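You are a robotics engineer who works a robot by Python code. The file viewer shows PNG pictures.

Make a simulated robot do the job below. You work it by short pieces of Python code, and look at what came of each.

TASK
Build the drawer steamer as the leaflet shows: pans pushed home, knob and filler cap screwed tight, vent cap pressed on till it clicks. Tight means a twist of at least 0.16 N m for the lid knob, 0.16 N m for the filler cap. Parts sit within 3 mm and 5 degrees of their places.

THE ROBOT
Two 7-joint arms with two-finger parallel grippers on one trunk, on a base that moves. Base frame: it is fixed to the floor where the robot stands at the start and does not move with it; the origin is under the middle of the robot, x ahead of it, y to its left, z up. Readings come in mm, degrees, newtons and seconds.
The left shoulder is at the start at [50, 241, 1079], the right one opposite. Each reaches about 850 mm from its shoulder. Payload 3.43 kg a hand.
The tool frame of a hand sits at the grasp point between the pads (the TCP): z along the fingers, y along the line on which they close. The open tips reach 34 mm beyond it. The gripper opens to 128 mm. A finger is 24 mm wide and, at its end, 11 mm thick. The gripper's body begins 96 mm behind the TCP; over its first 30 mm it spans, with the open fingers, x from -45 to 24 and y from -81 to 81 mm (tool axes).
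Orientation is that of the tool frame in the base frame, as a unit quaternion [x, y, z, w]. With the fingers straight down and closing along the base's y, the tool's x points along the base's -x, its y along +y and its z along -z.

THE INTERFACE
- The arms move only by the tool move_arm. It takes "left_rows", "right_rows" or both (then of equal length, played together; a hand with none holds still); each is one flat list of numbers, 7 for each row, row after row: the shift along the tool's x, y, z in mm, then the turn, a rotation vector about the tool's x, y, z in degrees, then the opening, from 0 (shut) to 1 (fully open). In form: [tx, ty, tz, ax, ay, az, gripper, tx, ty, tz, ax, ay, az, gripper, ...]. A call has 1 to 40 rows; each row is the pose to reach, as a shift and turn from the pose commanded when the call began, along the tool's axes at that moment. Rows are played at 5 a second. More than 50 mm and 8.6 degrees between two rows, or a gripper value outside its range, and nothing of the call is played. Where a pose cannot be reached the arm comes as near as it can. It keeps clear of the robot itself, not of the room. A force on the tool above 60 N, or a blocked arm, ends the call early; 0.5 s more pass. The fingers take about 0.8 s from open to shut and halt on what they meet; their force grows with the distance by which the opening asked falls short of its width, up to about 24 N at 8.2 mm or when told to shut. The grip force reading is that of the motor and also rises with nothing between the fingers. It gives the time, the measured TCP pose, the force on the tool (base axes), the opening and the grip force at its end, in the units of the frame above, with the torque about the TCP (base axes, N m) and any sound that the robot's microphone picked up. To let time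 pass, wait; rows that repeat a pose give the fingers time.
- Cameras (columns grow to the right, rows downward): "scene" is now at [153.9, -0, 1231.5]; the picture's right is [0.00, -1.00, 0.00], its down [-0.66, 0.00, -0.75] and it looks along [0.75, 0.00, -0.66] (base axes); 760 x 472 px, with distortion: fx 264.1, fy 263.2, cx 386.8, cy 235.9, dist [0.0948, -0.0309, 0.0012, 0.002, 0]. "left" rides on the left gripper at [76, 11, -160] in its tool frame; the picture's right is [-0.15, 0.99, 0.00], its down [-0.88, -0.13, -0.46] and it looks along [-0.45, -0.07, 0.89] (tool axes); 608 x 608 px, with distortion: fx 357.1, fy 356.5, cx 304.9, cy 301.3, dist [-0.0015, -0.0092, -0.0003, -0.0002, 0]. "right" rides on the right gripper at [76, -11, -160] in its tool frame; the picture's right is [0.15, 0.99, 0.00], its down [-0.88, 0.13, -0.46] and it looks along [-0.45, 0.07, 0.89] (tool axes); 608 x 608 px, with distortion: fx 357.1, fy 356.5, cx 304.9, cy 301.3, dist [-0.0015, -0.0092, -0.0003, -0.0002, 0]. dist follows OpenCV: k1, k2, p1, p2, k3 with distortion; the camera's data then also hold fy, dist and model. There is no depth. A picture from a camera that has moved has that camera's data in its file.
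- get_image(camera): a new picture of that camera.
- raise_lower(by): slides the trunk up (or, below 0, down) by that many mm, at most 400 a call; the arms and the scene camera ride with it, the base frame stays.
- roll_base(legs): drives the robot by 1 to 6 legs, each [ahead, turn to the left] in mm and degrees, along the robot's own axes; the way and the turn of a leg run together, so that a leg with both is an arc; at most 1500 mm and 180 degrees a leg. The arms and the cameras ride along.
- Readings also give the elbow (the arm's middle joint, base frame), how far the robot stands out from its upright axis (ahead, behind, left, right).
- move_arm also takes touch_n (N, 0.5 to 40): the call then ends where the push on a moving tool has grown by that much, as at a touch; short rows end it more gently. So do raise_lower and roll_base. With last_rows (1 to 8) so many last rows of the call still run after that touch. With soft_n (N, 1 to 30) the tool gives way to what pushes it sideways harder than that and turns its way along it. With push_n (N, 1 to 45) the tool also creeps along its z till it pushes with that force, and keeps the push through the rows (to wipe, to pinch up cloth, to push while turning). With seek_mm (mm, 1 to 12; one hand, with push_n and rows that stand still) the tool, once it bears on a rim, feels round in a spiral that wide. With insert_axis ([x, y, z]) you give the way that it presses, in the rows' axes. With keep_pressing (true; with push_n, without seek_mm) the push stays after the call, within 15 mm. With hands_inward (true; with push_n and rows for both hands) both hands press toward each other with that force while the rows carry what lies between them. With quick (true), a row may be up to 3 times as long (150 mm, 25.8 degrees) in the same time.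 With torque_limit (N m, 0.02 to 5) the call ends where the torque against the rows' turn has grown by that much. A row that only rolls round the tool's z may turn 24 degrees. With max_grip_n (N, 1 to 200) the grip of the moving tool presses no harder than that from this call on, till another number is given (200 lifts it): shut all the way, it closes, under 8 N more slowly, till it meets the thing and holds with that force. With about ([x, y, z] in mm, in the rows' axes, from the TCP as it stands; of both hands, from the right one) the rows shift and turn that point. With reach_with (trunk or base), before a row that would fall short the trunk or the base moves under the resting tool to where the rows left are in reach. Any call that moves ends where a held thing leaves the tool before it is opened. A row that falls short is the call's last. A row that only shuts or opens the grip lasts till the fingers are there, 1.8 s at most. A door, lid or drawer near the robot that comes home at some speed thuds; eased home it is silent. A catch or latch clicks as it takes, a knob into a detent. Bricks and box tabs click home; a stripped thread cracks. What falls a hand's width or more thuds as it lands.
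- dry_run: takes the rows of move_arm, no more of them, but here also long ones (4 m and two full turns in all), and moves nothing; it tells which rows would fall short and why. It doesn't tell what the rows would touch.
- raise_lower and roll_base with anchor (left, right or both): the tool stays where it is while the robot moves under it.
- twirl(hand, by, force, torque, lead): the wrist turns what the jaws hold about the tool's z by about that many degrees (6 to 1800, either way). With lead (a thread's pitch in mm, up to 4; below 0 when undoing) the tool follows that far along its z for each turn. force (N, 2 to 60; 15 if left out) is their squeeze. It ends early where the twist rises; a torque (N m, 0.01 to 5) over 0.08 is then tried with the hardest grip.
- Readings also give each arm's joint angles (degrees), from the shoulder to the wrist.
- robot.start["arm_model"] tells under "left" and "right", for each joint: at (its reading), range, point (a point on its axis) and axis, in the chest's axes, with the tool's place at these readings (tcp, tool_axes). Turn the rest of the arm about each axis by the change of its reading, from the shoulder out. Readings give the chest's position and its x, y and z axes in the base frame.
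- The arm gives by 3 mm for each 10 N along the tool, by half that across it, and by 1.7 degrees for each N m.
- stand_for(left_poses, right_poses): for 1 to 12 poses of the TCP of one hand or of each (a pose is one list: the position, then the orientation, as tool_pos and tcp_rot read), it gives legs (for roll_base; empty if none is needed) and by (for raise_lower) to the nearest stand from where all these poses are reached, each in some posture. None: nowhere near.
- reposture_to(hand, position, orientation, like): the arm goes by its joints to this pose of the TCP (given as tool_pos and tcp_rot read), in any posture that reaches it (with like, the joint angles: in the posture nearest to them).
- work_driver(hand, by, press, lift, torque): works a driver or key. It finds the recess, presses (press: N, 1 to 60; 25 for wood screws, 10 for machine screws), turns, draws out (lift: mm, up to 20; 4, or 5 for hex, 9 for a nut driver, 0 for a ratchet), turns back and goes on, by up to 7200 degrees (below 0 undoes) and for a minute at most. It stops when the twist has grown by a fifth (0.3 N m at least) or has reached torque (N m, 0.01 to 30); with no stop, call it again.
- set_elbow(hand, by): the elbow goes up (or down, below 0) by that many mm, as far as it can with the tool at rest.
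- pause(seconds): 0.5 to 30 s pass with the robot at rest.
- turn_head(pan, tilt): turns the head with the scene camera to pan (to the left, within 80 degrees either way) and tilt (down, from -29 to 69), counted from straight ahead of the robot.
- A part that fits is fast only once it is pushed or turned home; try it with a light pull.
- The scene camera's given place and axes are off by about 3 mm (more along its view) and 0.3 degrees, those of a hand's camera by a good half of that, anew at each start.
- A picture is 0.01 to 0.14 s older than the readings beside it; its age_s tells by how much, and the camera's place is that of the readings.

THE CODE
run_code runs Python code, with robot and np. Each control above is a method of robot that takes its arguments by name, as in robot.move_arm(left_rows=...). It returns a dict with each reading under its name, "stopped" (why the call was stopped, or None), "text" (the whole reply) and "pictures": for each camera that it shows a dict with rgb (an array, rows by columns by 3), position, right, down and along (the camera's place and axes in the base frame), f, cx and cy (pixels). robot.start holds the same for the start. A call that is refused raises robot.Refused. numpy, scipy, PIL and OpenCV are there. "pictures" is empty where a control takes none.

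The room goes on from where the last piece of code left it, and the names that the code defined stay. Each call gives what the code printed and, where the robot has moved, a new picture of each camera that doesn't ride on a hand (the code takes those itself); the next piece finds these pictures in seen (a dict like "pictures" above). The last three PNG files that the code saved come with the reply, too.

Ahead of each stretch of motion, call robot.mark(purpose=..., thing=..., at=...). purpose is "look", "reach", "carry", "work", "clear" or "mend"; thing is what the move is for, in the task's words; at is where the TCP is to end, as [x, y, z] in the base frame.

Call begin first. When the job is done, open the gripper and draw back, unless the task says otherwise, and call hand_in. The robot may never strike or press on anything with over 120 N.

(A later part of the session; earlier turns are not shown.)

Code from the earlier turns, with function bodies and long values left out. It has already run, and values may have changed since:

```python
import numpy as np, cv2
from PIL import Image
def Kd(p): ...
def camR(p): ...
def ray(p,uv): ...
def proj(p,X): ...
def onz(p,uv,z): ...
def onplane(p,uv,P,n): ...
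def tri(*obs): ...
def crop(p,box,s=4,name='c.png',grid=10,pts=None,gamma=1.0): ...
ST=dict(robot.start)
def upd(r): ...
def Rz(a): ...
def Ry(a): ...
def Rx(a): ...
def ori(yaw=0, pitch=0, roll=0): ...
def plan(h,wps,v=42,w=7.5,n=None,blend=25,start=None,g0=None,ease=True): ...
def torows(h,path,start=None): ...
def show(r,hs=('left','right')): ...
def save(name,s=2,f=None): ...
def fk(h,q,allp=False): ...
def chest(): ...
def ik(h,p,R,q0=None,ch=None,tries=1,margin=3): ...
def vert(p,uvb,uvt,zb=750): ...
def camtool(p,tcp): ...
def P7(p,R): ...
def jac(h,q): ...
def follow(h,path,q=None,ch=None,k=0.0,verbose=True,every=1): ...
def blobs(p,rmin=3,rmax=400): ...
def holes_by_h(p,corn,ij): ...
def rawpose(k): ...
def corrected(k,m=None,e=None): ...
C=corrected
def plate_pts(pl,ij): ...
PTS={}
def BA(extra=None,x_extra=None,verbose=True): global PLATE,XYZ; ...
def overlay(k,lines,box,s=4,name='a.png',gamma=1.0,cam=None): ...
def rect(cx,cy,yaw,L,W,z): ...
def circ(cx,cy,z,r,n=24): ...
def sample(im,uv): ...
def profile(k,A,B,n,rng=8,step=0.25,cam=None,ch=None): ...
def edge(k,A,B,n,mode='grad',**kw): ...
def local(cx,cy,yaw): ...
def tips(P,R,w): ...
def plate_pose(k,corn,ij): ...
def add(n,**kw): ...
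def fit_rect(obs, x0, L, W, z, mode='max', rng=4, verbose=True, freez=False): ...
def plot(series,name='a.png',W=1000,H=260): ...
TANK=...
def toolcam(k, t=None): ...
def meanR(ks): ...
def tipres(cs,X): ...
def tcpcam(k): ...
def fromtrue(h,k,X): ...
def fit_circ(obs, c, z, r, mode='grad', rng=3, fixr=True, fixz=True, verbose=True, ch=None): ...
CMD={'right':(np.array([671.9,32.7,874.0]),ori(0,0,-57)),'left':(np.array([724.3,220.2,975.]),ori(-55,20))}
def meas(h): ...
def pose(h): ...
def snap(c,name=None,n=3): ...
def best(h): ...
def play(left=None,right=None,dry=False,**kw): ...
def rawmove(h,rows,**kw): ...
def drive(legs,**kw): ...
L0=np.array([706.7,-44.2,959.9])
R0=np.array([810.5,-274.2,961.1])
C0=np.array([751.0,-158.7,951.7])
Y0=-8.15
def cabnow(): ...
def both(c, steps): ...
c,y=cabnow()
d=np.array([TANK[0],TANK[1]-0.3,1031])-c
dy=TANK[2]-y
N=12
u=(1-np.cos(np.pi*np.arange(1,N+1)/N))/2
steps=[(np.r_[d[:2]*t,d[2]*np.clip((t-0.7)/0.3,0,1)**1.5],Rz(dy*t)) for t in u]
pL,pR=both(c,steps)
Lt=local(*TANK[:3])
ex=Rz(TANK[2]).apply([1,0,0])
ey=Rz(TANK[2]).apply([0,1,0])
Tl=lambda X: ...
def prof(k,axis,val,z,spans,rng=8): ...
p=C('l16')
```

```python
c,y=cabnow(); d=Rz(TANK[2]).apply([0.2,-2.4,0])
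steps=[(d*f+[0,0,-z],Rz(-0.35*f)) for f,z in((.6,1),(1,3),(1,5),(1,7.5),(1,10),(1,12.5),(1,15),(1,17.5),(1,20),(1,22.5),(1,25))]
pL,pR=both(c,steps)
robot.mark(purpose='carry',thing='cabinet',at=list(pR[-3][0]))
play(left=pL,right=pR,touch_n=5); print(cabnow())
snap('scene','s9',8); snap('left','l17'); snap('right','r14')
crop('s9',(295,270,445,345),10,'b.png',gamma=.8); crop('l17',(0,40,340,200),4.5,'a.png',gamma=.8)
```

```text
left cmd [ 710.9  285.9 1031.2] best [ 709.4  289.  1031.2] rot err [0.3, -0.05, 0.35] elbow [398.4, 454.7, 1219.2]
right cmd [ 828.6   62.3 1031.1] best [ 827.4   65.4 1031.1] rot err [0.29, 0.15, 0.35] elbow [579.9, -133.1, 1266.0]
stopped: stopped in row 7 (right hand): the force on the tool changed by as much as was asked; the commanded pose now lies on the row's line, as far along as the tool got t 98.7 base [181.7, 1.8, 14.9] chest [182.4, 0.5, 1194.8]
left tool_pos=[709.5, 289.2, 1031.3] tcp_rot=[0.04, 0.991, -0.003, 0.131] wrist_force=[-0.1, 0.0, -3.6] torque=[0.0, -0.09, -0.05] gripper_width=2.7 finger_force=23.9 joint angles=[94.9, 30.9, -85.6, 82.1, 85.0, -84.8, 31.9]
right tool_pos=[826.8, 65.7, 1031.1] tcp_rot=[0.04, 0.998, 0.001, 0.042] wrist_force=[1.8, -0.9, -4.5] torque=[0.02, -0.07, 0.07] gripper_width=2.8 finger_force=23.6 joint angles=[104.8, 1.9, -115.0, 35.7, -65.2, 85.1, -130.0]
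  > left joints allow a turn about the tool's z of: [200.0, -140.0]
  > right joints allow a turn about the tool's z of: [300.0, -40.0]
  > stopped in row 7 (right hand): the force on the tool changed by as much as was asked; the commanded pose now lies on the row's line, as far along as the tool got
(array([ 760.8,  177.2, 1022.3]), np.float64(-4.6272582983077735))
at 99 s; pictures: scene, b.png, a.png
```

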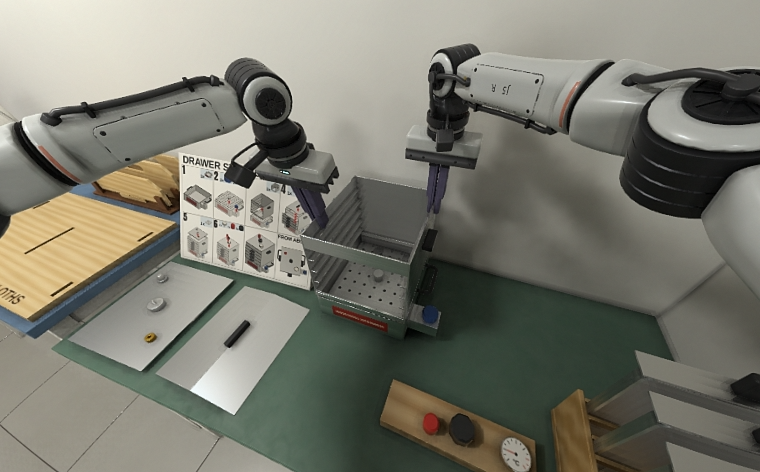

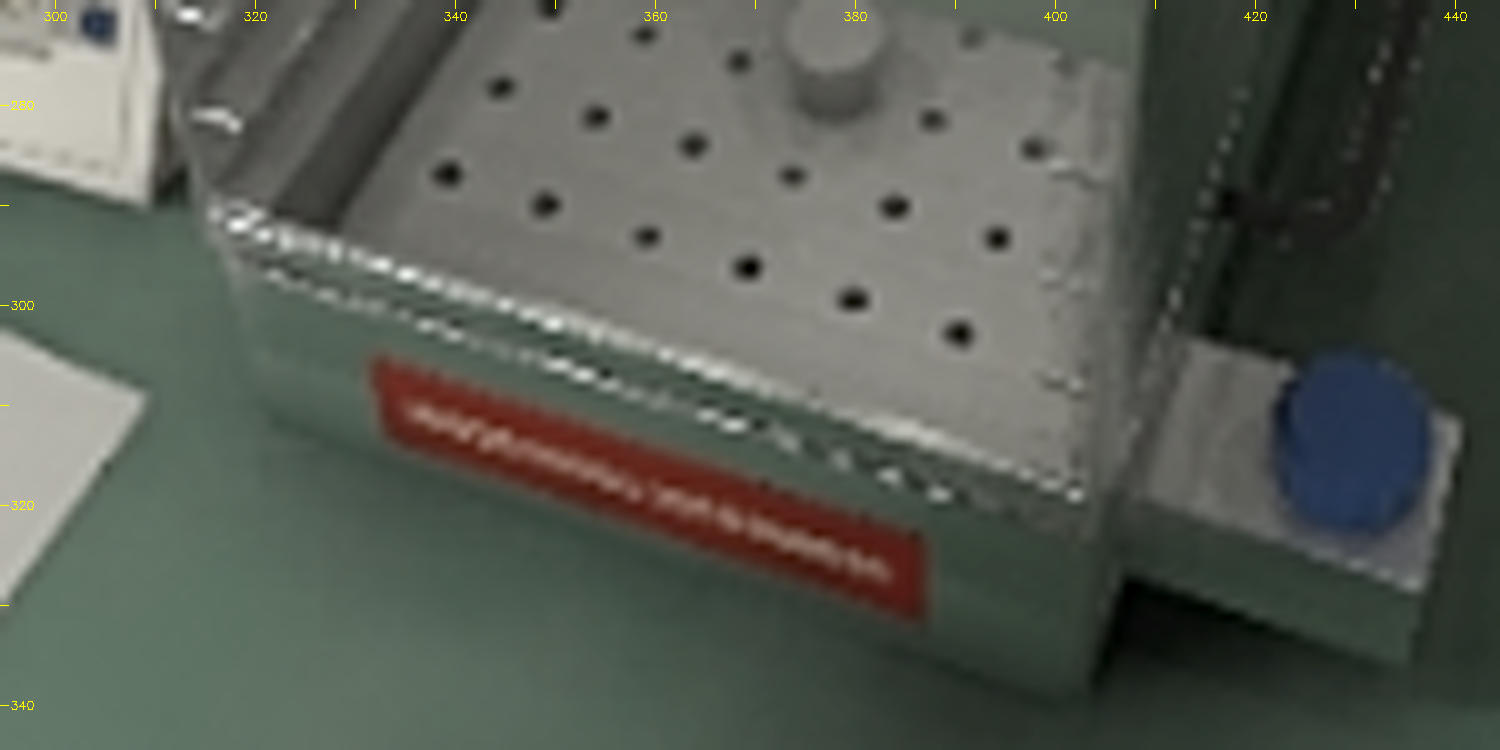

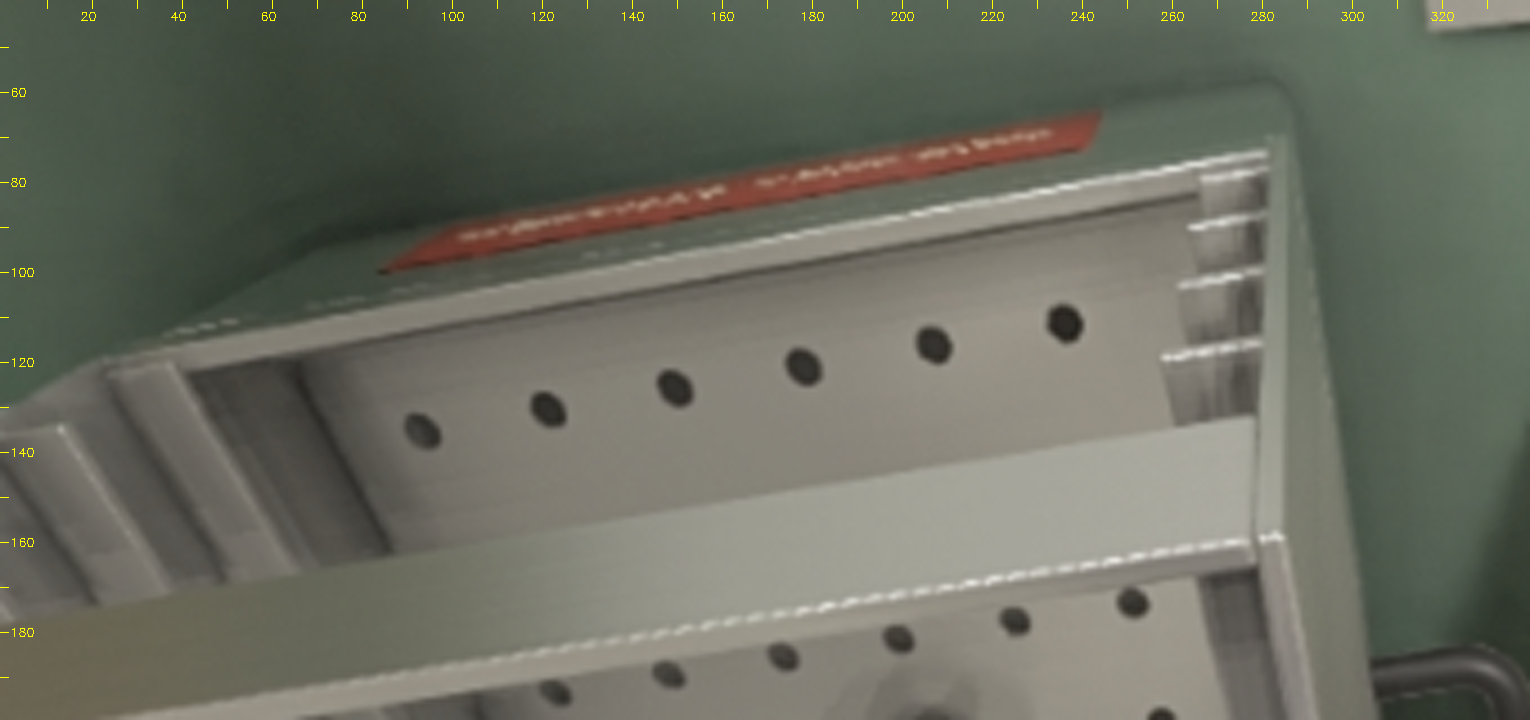

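```python
plot([prof('l17','x',-122,830,[(-95,-70),(-10,15),(70,95)],10),prof('l17','x',-122,849,[(-85,-65),(-10,15),(65,85)],10),prof('r14','y',-107,830,[(75,90),(95,112)]),prof('r14','y',-107,1022,[(-30,-10),(20,40)]),prof('l17','y',107,838,[(-118,-100),(-80,-40),(20,40)])],'c.png',H=200)
crop('r14',(270,150,420,280),8,'a.png',gamma=.8)
p=C('l17')
print([Tl(onz(p,uv,811.9)) for uv in[(240.8,72.3),(83,100.2)]],Tl(XYZ['labTL']),Tl(XYZ['labTR']))
crop('l9',(190,280,340,400),9,'b.png',gamma=.7)
```

```text
[array([-123.9,   69.5,  811.9]), array([-124.2,  -70.7,  811.9])] [-124.3   69.3  811.8] [-123.9  -70.1  811.8]
at 99 s; pictures: c.png, a.png, b.png
```

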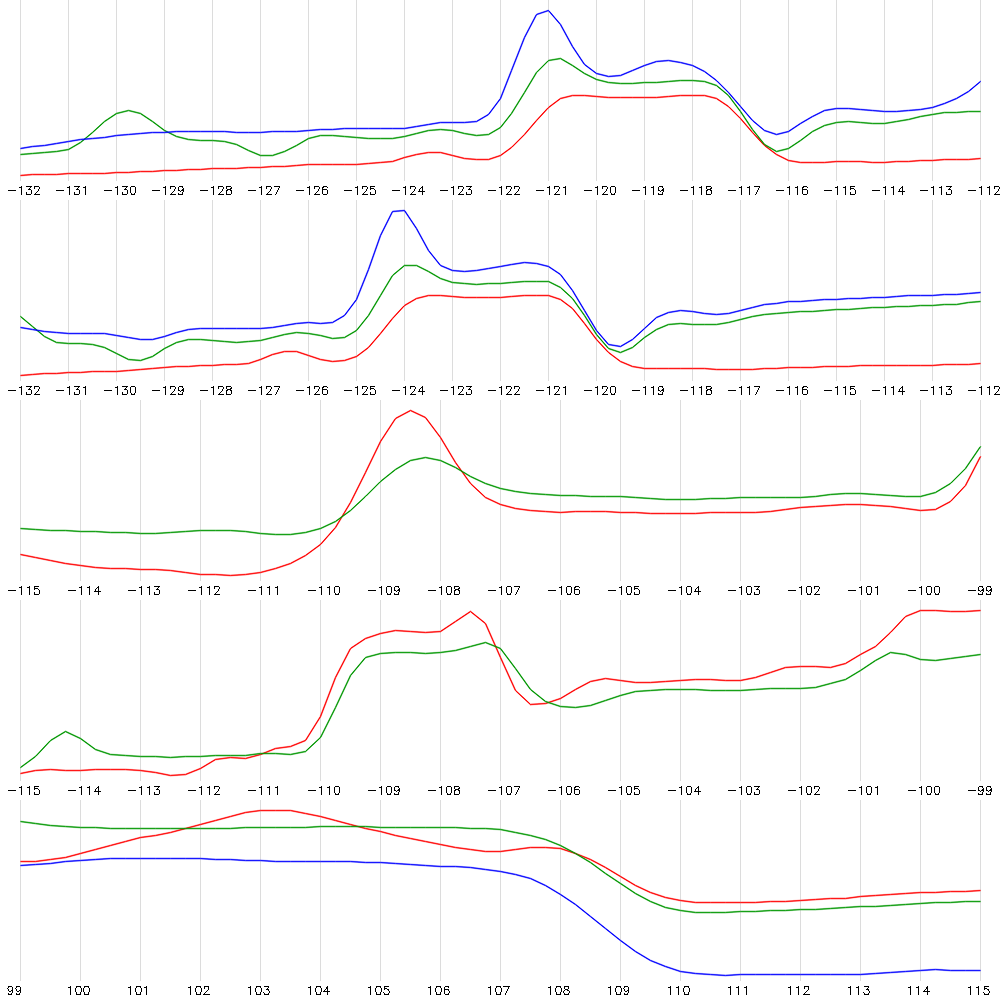

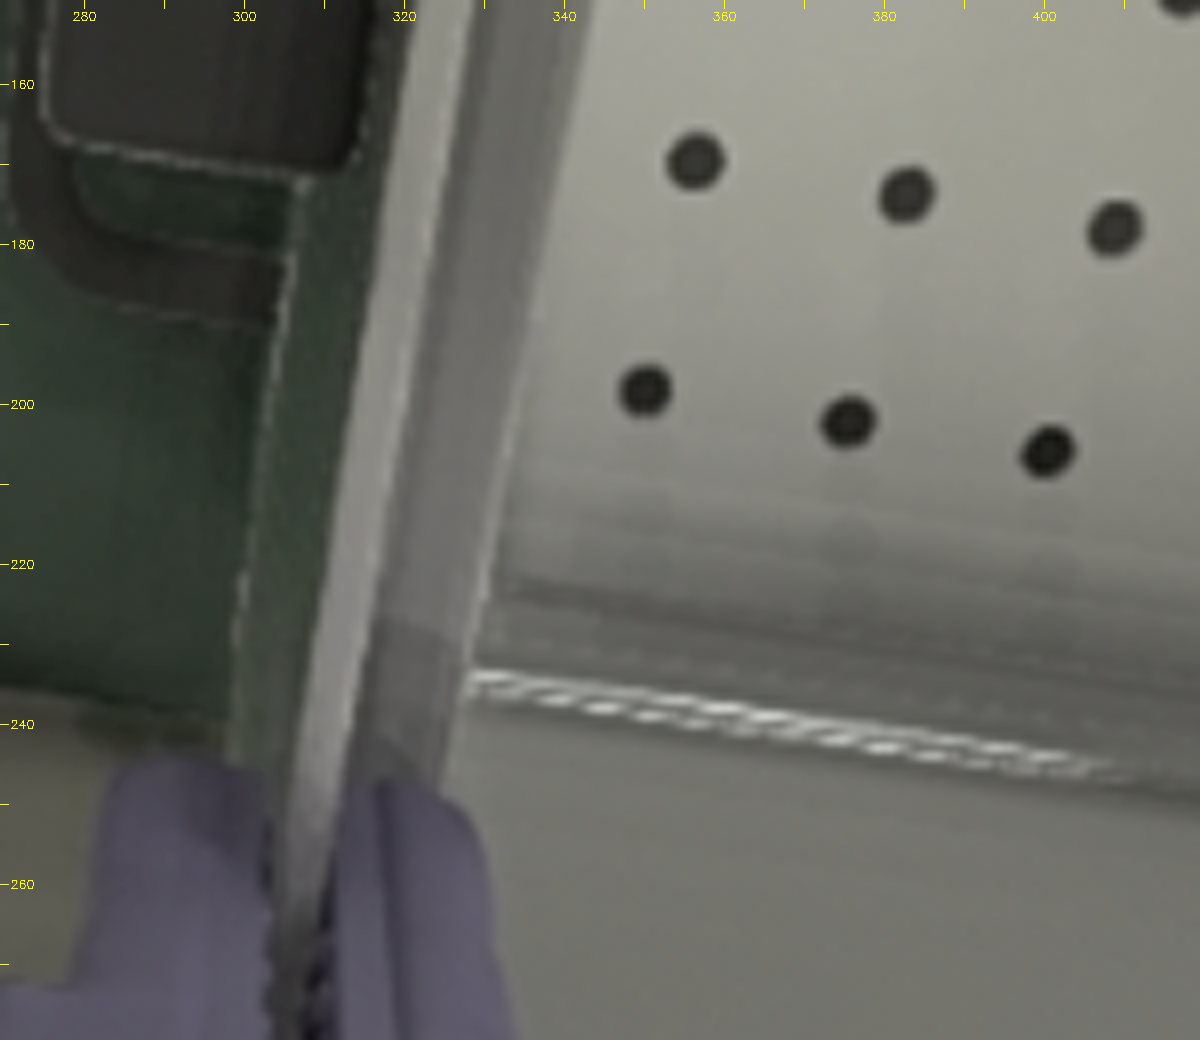

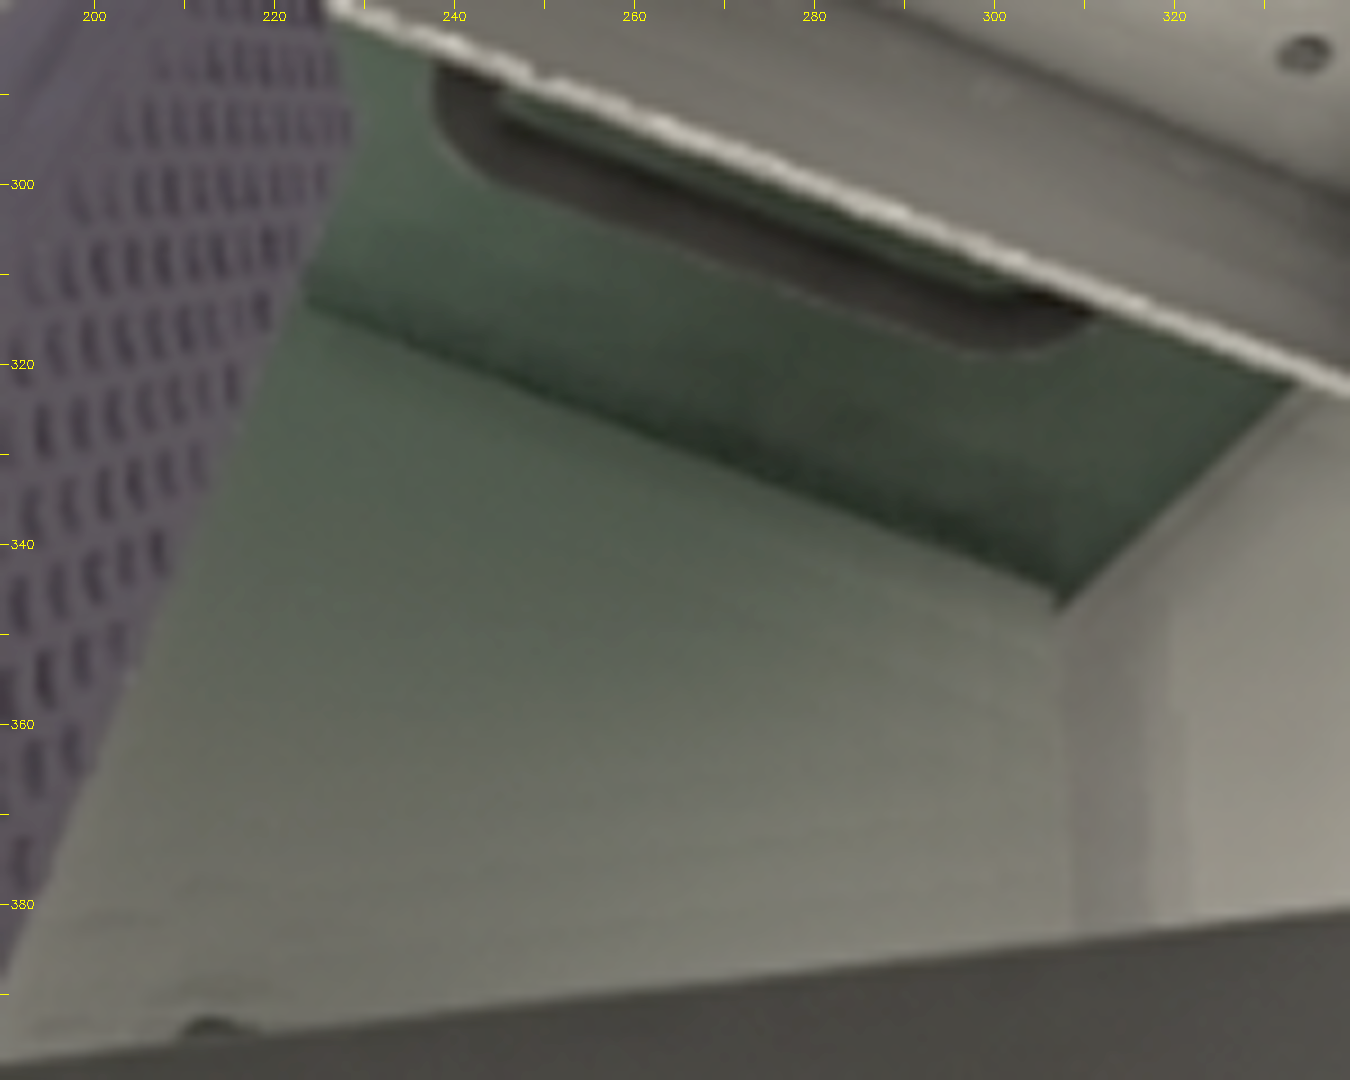

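```python
c,y=cabnow(); d=Rz(TANK[2]).apply([0.9,-1.1,0])
steps=[(d*f+[0,0,-z],Rz(-0.1*f)) for f,z in((1,-0.5),(1,0.5),(1,2),(1,4),(1,6),(1,8),(1,10),(1,12),(1,14))]
pL,pR=both(c,steps)
play(left=pL,right=pR,touch_n=6); print(cabnow())
snap('scene','s10',8); snap('left','l18'); snap('right','r15')
crop('s10',(295,270,445,345),10,'b.png',gamma=.8)
```

```text
left cmd [ 711.9  284.8 1024.5] best [ 711.2  288.3 1024.5] rot err [0.37, -0.07, 0.24] elbow [396.9, 453.2, 1217.4]
right cmd [ 829.2   61.  1024.8] best [ 827.7   65.3 1024.8] rot err [0.31, 0.02, 0.17] elbow [582.9, -135.3, 1260.8]
stopped: stopped in row 8 (right hand): the force on the tool changed by as much as was asked; the commanded pose now lies on the row's line, as far along as the tool got t 100.8 base [181.7, 1.8, 14.9] chest [181.8, 0.6, 1194.8]
left tool_pos=[711.5, 288.7, 1025.0] tcp_rot=[0.042, 0.991, -0.003, 0.131] wrist_force=[-2.7, 1.8, -3.0] torque=[0.09, -0.27, -0.04] gripper_width=2.7 finger_force=23.7 joint angles=[94.2, 30.6, -85.6, 81.7, 84.5, -84.4, 31.5]
right tool_pos=[827.6, 65.6, 1026.6] tcp_rot=[0.042, 0.998, 0.001, 0.043] wrist_force=[0.7, 0.5, 0.3] torque=[0.08, 0.37, 0.07] gripper_width=2.8 finger_force=24.1 joint angles=[104.2, 2.0, -115.0, 35.9, -65.6, 84.5, -129.7]
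  > left joints allow a turn about the tool's z of: [200.0, -140.0]
  > right joints allow a turn about the tool's z of: [300.0, -40.0]
  > stopped in row 8 (right hand): the force on the tool changed by as much as was asked; the commanded pose now lies on the row's line, as far along as the tool got
(array([ 761.8,  176.9, 1015.8]), np.float64(-4.84535330676175))
at 101 s; pictures: scene, b.png
```

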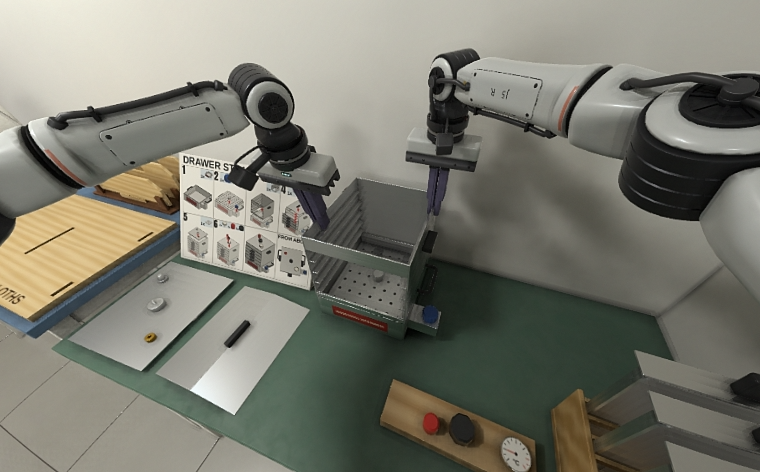

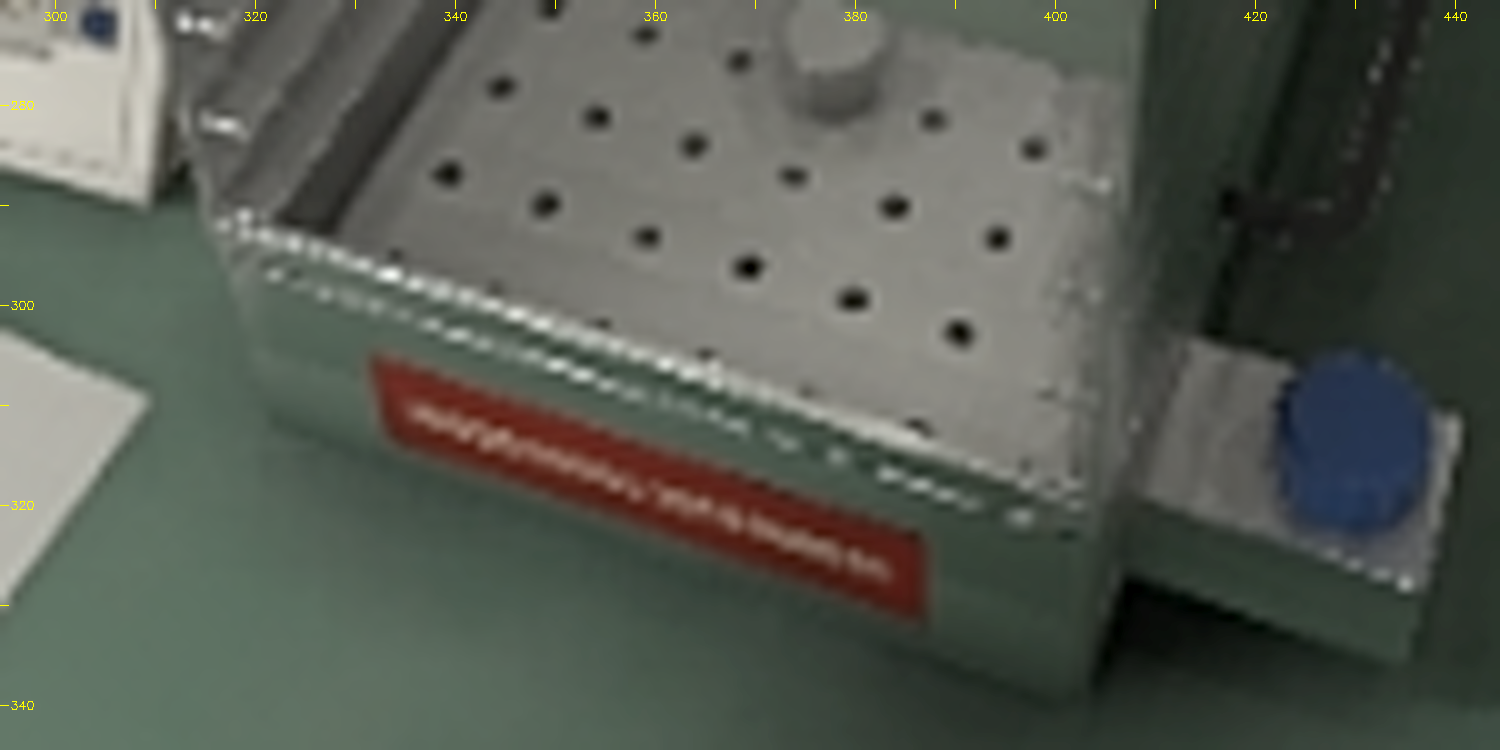

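```python
def wrench(c):
    F=np.zeros(3);T=np.zeros(3)
    for h in('left','right'):
        f=np.array(ST[h+'_wrist_force']);F+=f;T+=np.array(ST[h+'_torque'])+np.cross((meas(h)[0]-c)/1000,f)
    return F,T
print('now',[x.round(2).tolist() for x in wrench(np.array([761,178,830]))])
cc=np.array([761,178,830]); F=np.array([-1.6,1.9,-4.6])+[2.8,-2.8,-3.2]; T=np.array([.03,.03,-.07])+[.1,.17,-.02]+np.cross((np.array([709.4,291.3,1041])-cc)/1e3,[-1.6,1.9,-4.6])+np.cross((np.array([828,69,1041])-cc)/1e3,[2.8,-2.8,-3.2]); print('hover',F,T.round(2).tolist())
def side(ks,box,s,name,gamma=.8):
    ims=[]
    for k in ks: crop(k,box,s,name,gamma=gamma); ims.append(np.array(Image.open(name)))
    Image.fromarray(np.concatenate(ims,0 if ims[0].shape[1]>ims[0].shape[0] else 1)).save(name)
side(['l17','l18'],(0,50,320,180),4.5,'a.png')
side(['r14','r15'],(280,160,608,400),2.5,'b.png')
side(['s9','s10'],(295,165,450,345),5,'c.png')
```

```text
now [[-2.0, 2.3, -2.7], [-0.65, -0.46, 0.35]]
hover [ 1.2 -0.9 -7.8] [0.15, 0.43, 0.11]
at 101 s; pictures: a.png, b.png, c.png
```

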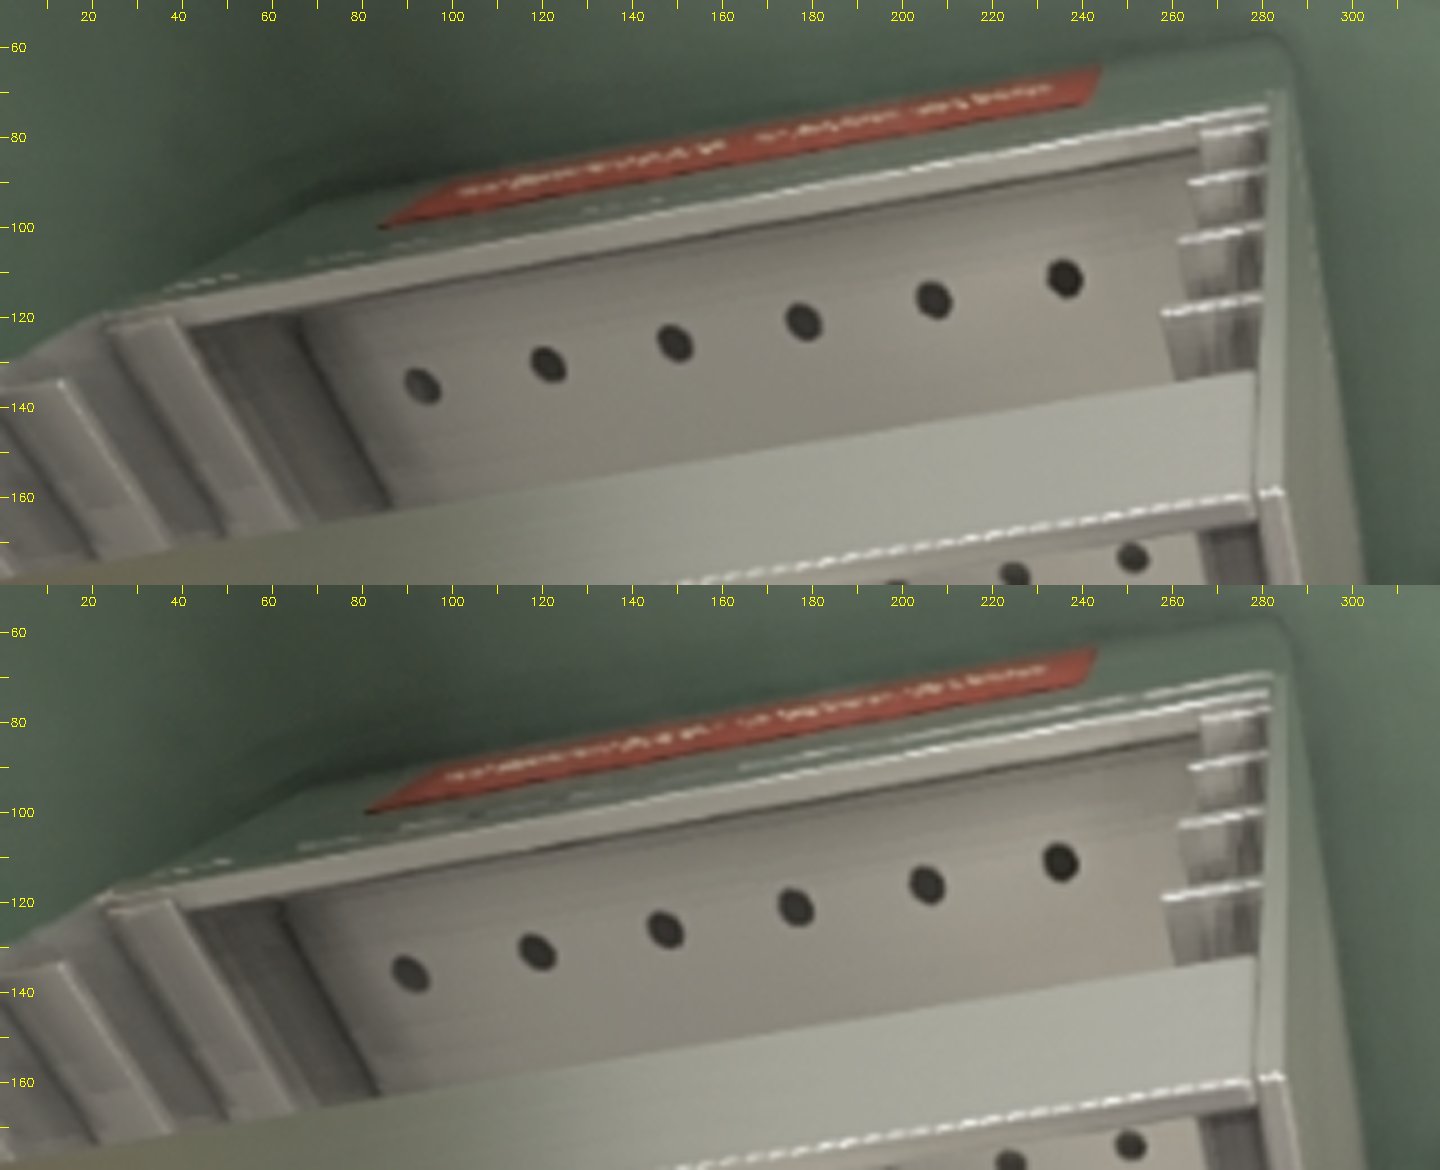

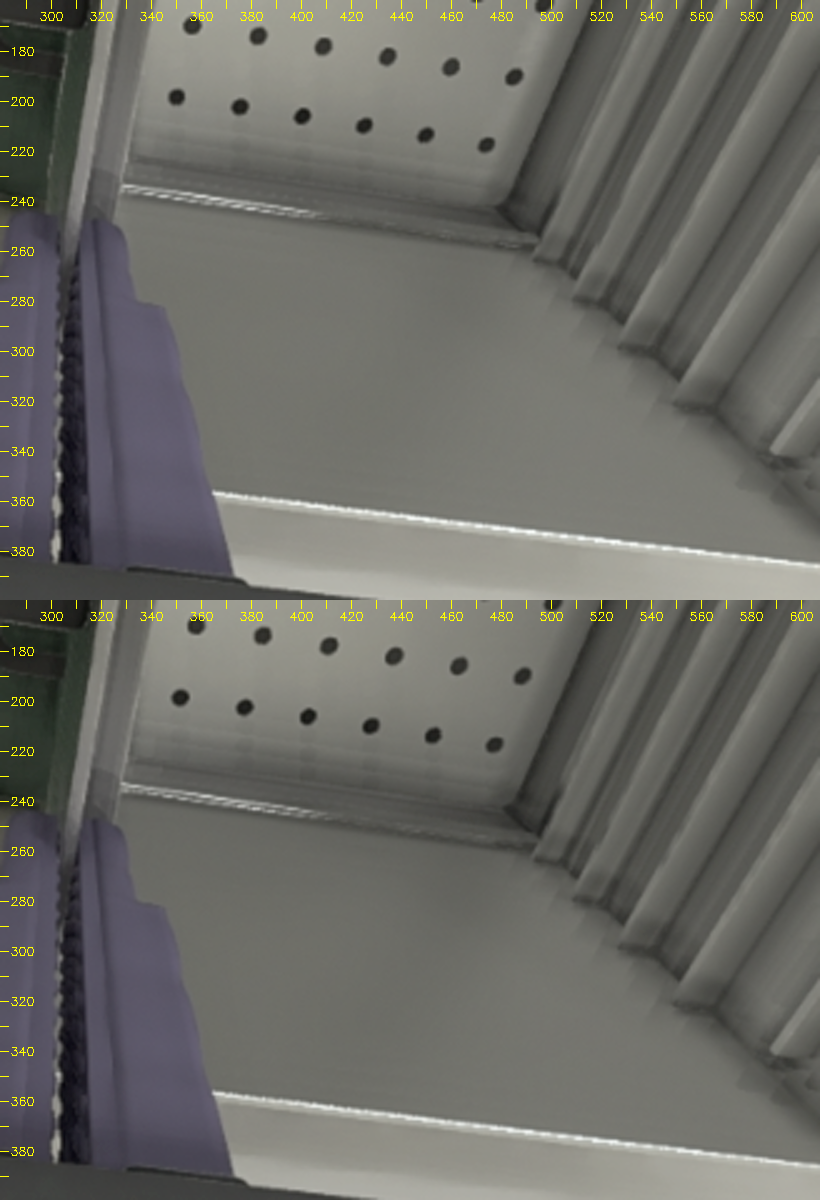

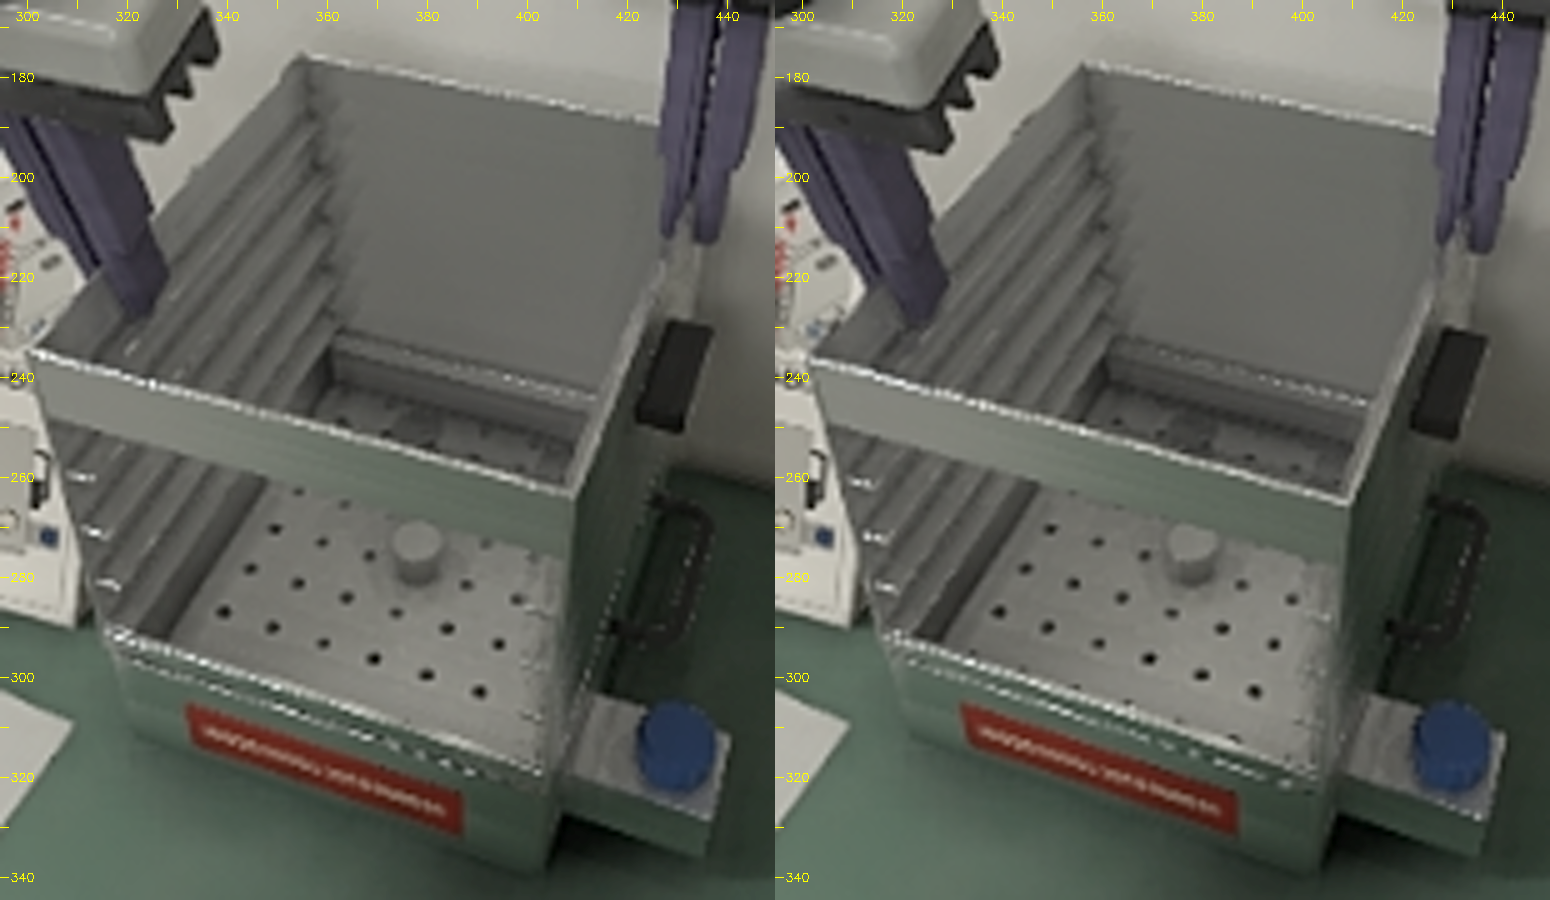

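```python
add('roofFR',l0=(362.6,220.3),r1=(529,157),s3=(220.3,359.3),l3=(515.5,34.8))
add('roofFL',l0=(502.3,216.5),s3=(127,350),s4=(50.7,456.3))
add('roofBR',l0=(356.3,351.8),l2=(420.4,164.4))
add('roofBL',l0=(472.6,349),r1=(556.7,296.6),s3=(199.5,267.3),s4=(155,327.2))
add('roofF',l0=(435.5,220.7),r1=(583.5,173.7),s3=(169.5,350),s4=(98.3,464.7))
add('roofB',l2=(525,164),r1=(516.7,288.4),s3=(233,266.8),s4=(195.5,328))
add('lidFR',s3=(111.3,350.5),s4=(32.5,457)); add('lidBR',s3=(187,263.5),s4=(138.7,323.2),r1=(571.7,303)); add('lidBL',s3=(109.3,260.4),s4=(47.5,318.5))
add('brass',l0=(547,249),s3=(110.2,322.2),s4=(33,415))
for n in ['roofFR','roofFL','roofBR','roofBL','roofF','roofB','lidFR','lidBR','lidBL','brass']: print(n,tri(*[(C(k),uv) for k,uv in PTS[n].items()]))
print('roof handle top ends',tri((C('r1'),(560,222.5)),(C('s4'),(137.5,401)),(C('s3'),(195.7,311))),tri((C('r1'),(544,251.3)),(C('s4'),(162,366.5)),(C('s3'),(211,289.7)),(C('l0'),(424.5,314))))
print('pan4 handle',tri((C('s4'),(620,302)),(C('s3'),(554.5,218)),(C('r1'),(68,222))), tri((C('s4'),(656,305.5)),(C('s3'),(579.3,219.3)),(C('r1'),(32,212))))
print('pan1 handle',tri((C('s4'),(717.5,446.5)),(C('s3'),(598,282.5)),(C('r1'),(57,69)),(C('s1'),(651,222))))
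```

```text
roofFR (array([412.2, 354.3, 760.8]), [0.2, 1.1, 0.6, 0.3])
roofFL (array([435.8, 558.2, 761.2]), [0.2, 0.3, 0.2])
roofBR (array([646.6, 326.5, 760.9]), [0.1, 0.1])
roofBL (array([669.6, 531.5, 762.6]), [1.1, 0.9, 0.9, 0.2])
roofF (array([424.4, 455.2, 778.1]), [1.6, 0.6, 1.4, 0.4])
roofB (array([659.2, 430.9, 774.5]), [0.8, 1.2, 1.4, 0.6])
lidFR (array([431.7, 583.3, 768.1]), [0.2, 0.2])
lidBR (array([677.8, 567.6, 768.7]), [0.4, 1.0, 1.0])
lidBL (array([693.1, 786.3, 766.1]), [0.3, 0.3])
brass (array([488.6, 618.2, 783.7]), [1.6, 0.5, 1.5])
roof handle top ends (array([513.2, 448. , 785.3]), [0.5, 0.5, 0.3]) (array([569.2, 438.1, 791.1]), [1.1, 0.4, 1.3, 1.8])
pan4 handle (array([ 551.6, -308.8, 1037.7]), [0.9, 0.8, 0.7]) (array([ 544.6, -346.5, 1040.6]), [0.2, 0.4, 0.3])
pan1 handle (array([ 397.8, -294.1, 1041.7]), [1.2, 1.2, 0.6, 0.5])
at 101 s; pictures: none, as the robot has not moved
```

```python
(PL,RL),(PR,RR)=pose('left'),pose('right')
dn=np.array([0,0,-1.0])
ROOF=np.array([541,442.6,-6.6]); Rroof=ori(-6.6,12)
hov=np.array([541,442.6,778.5])-Rroof.apply([0,0,34])+[0,0,55]
pL=[(PL+dn,RL,0.0),(PL+dn,RL,0.16)]+plan('left',[(PL+[0,0,55],RL,0.16),([640,350,1085],None,0.2),([560,425,960],Rroof,0.28),(hov,Rroof,0.3)],g0=0.16,v=40)
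pR=[(PR+dn,RR,0.0),(PR+dn,RR,0.16)]+plan('right',[(PR+[0,0,55],RR,0.16),([610,-70,1120],ori(15,5),0.16)],g0=0.16,n=len(pL)-2)
follow('left',pL,every=5); follow('right',pR,every=5); play(left=pL,right=pR,dry=True)
print('leaflet top right',tri((C('s1'),(244.3,109.5)),(C('s4'),(231,190))),'bottom',onz(C('l16'),(351,98),760))
```

```text
0 [ 712.  285. 1024.] q [ 94.  30. -86.  81.  85. -84.  32.] elbow [ 400.  452. 1215.] err 0.0
5 [ 658.  334. 1084.] q [ 99.  42. -82.  92.  90. -91.  30.] elbow [ 350.  495. 1237.] err 0.0
10 [558. 426. 950.] q [ 86.  67. -88. 109.  84. -78.  21.] elbow [ 233.  550. 1185.] err 0.0
13 [534. 443. 867.] q [ 77.  70. -93. 109.  77. -66.  19.] elbow [ 211.  553. 1166.] err 0.0
0 [ 829.   61. 1024.] q [ 104.    3. -115.   36.  -66.   84. -130.] elbow [ 584. -137. 1263.] err 0.0
5 [ 802.   45. 1085.] q [ 113.    9. -114.   50.  -64.   88. -127.] elbow [ 579. -176. 1307.] err 0.0
10 [ 654.  -44. 1112.] q [ 129.   37. -112.  103.  -64.   85. -116.] elbow [ 536. -332. 1352.] err 0.0
13 [ 610.  -70. 1120.] q [ 133.   44. -110.  114.  -63.   86. -116.] elbow [ 516. -367. 1352.] err 0.0
14 rows: every row is in reach
leaflet top right (array([ 843.9,  343.5, 1025.7]), [2.2, 2.2]) bottom [698.6 354.4 760. ]
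at 101 s; pictures: scene
```

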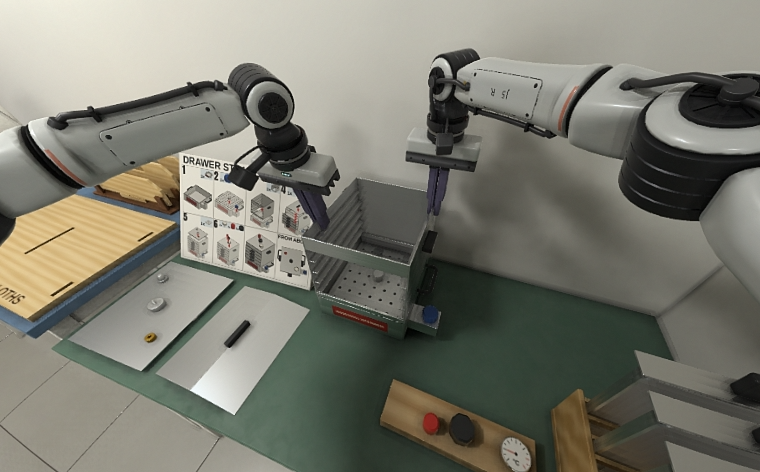

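```python
pR=[(PR+dn,RR,0.0),(PR+dn,RR,0.16)]+plan('right',[(PR+[0,0,55],RR,0.16),([675,5,1135],ori(25,10),0.5)],g0=0.16,n=len(pL)-2)
follow('right',pR,every=20)
robot.mark(purpose='reach',thing='drip roof',at=list(hov))
play(left=pL,right=pR); print(ST['stands out'])
snap('left','l19'); snap('right','r16'); snap('scene','s11',8)
overlay('l19',[rect(*ROOF,236,206,761.5),rect(*ROOF,60,12,790)],(0,0,608,420),2.5,'a.png')
overlay('r16',[rect(*TANK[:3],246,216,1015.7)],(100,0,608,400),3,'b.png',gamma=.8)
crop('s11',(295,165,450,345),7,'c.png',gamma=.8)
```

```text
0 [ 829.   61. 1024.] q [ 104.    3. -115.   36.  -66.   84. -130.] elbow [ 584. -137. 1263.] err 0.0
13 [ 675.    5. 1135.] q [ 128.   30. -108.   96.  -66.   83. -129.] elbow [ 544. -298. 1359.] err 0.0
left cmd [534.  443.4 866.8] best [532.8 446.7 867.6] rot err [-0.01, -0.2, 0.52] elbow [206.3, 554.0, 1167.4]
right cmd [ 675.    5. 1135.] best [ 671.5    6.3 1136.6] rot err [0.17, 0.09, -0.12] elbow [545.2, -299.3, 1356.9]
stopped: None t 104.8 base [181.7, 1.8, 14.9] chest [181.2, -0.1, 1194.4]
left tool_pos=[532.5, 448.7, 868.1] tcp_rot=[0.053, 0.993, -0.006, 0.106] wrist_force=[0.0, -0.5, 0.6] torque=[0.02, 0.02, 0.01] gripper_width=37.7 finger_force=0.0 joint angles=[76.7, 70.8, -92.1, 108.5, 77.1, -66.0, 18.9]
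right tool_pos=[673.0, 7.1, 1136.9] tcp_rot=[-0.215, 0.973, 0.02, 0.084] wrist_force=[0.5, -0.3, -0.3] torque=[0.01, 0.02, 0.0] gripper_width=66.5 finger_force=0.0 joint angles=[127.2, 30.2, -106.9, 95.8, -65.9, 84.0, -128.7]
  > left joints allow a turn about the tool's z of: [190.0, -150.0]
  > right joints allow a turn about the tool's z of: [320.0, -40.0]
[505.0, 280.0, 590.0, 448.0]
at 105 s; pictures: scene, a.png, b.png, c.png
```

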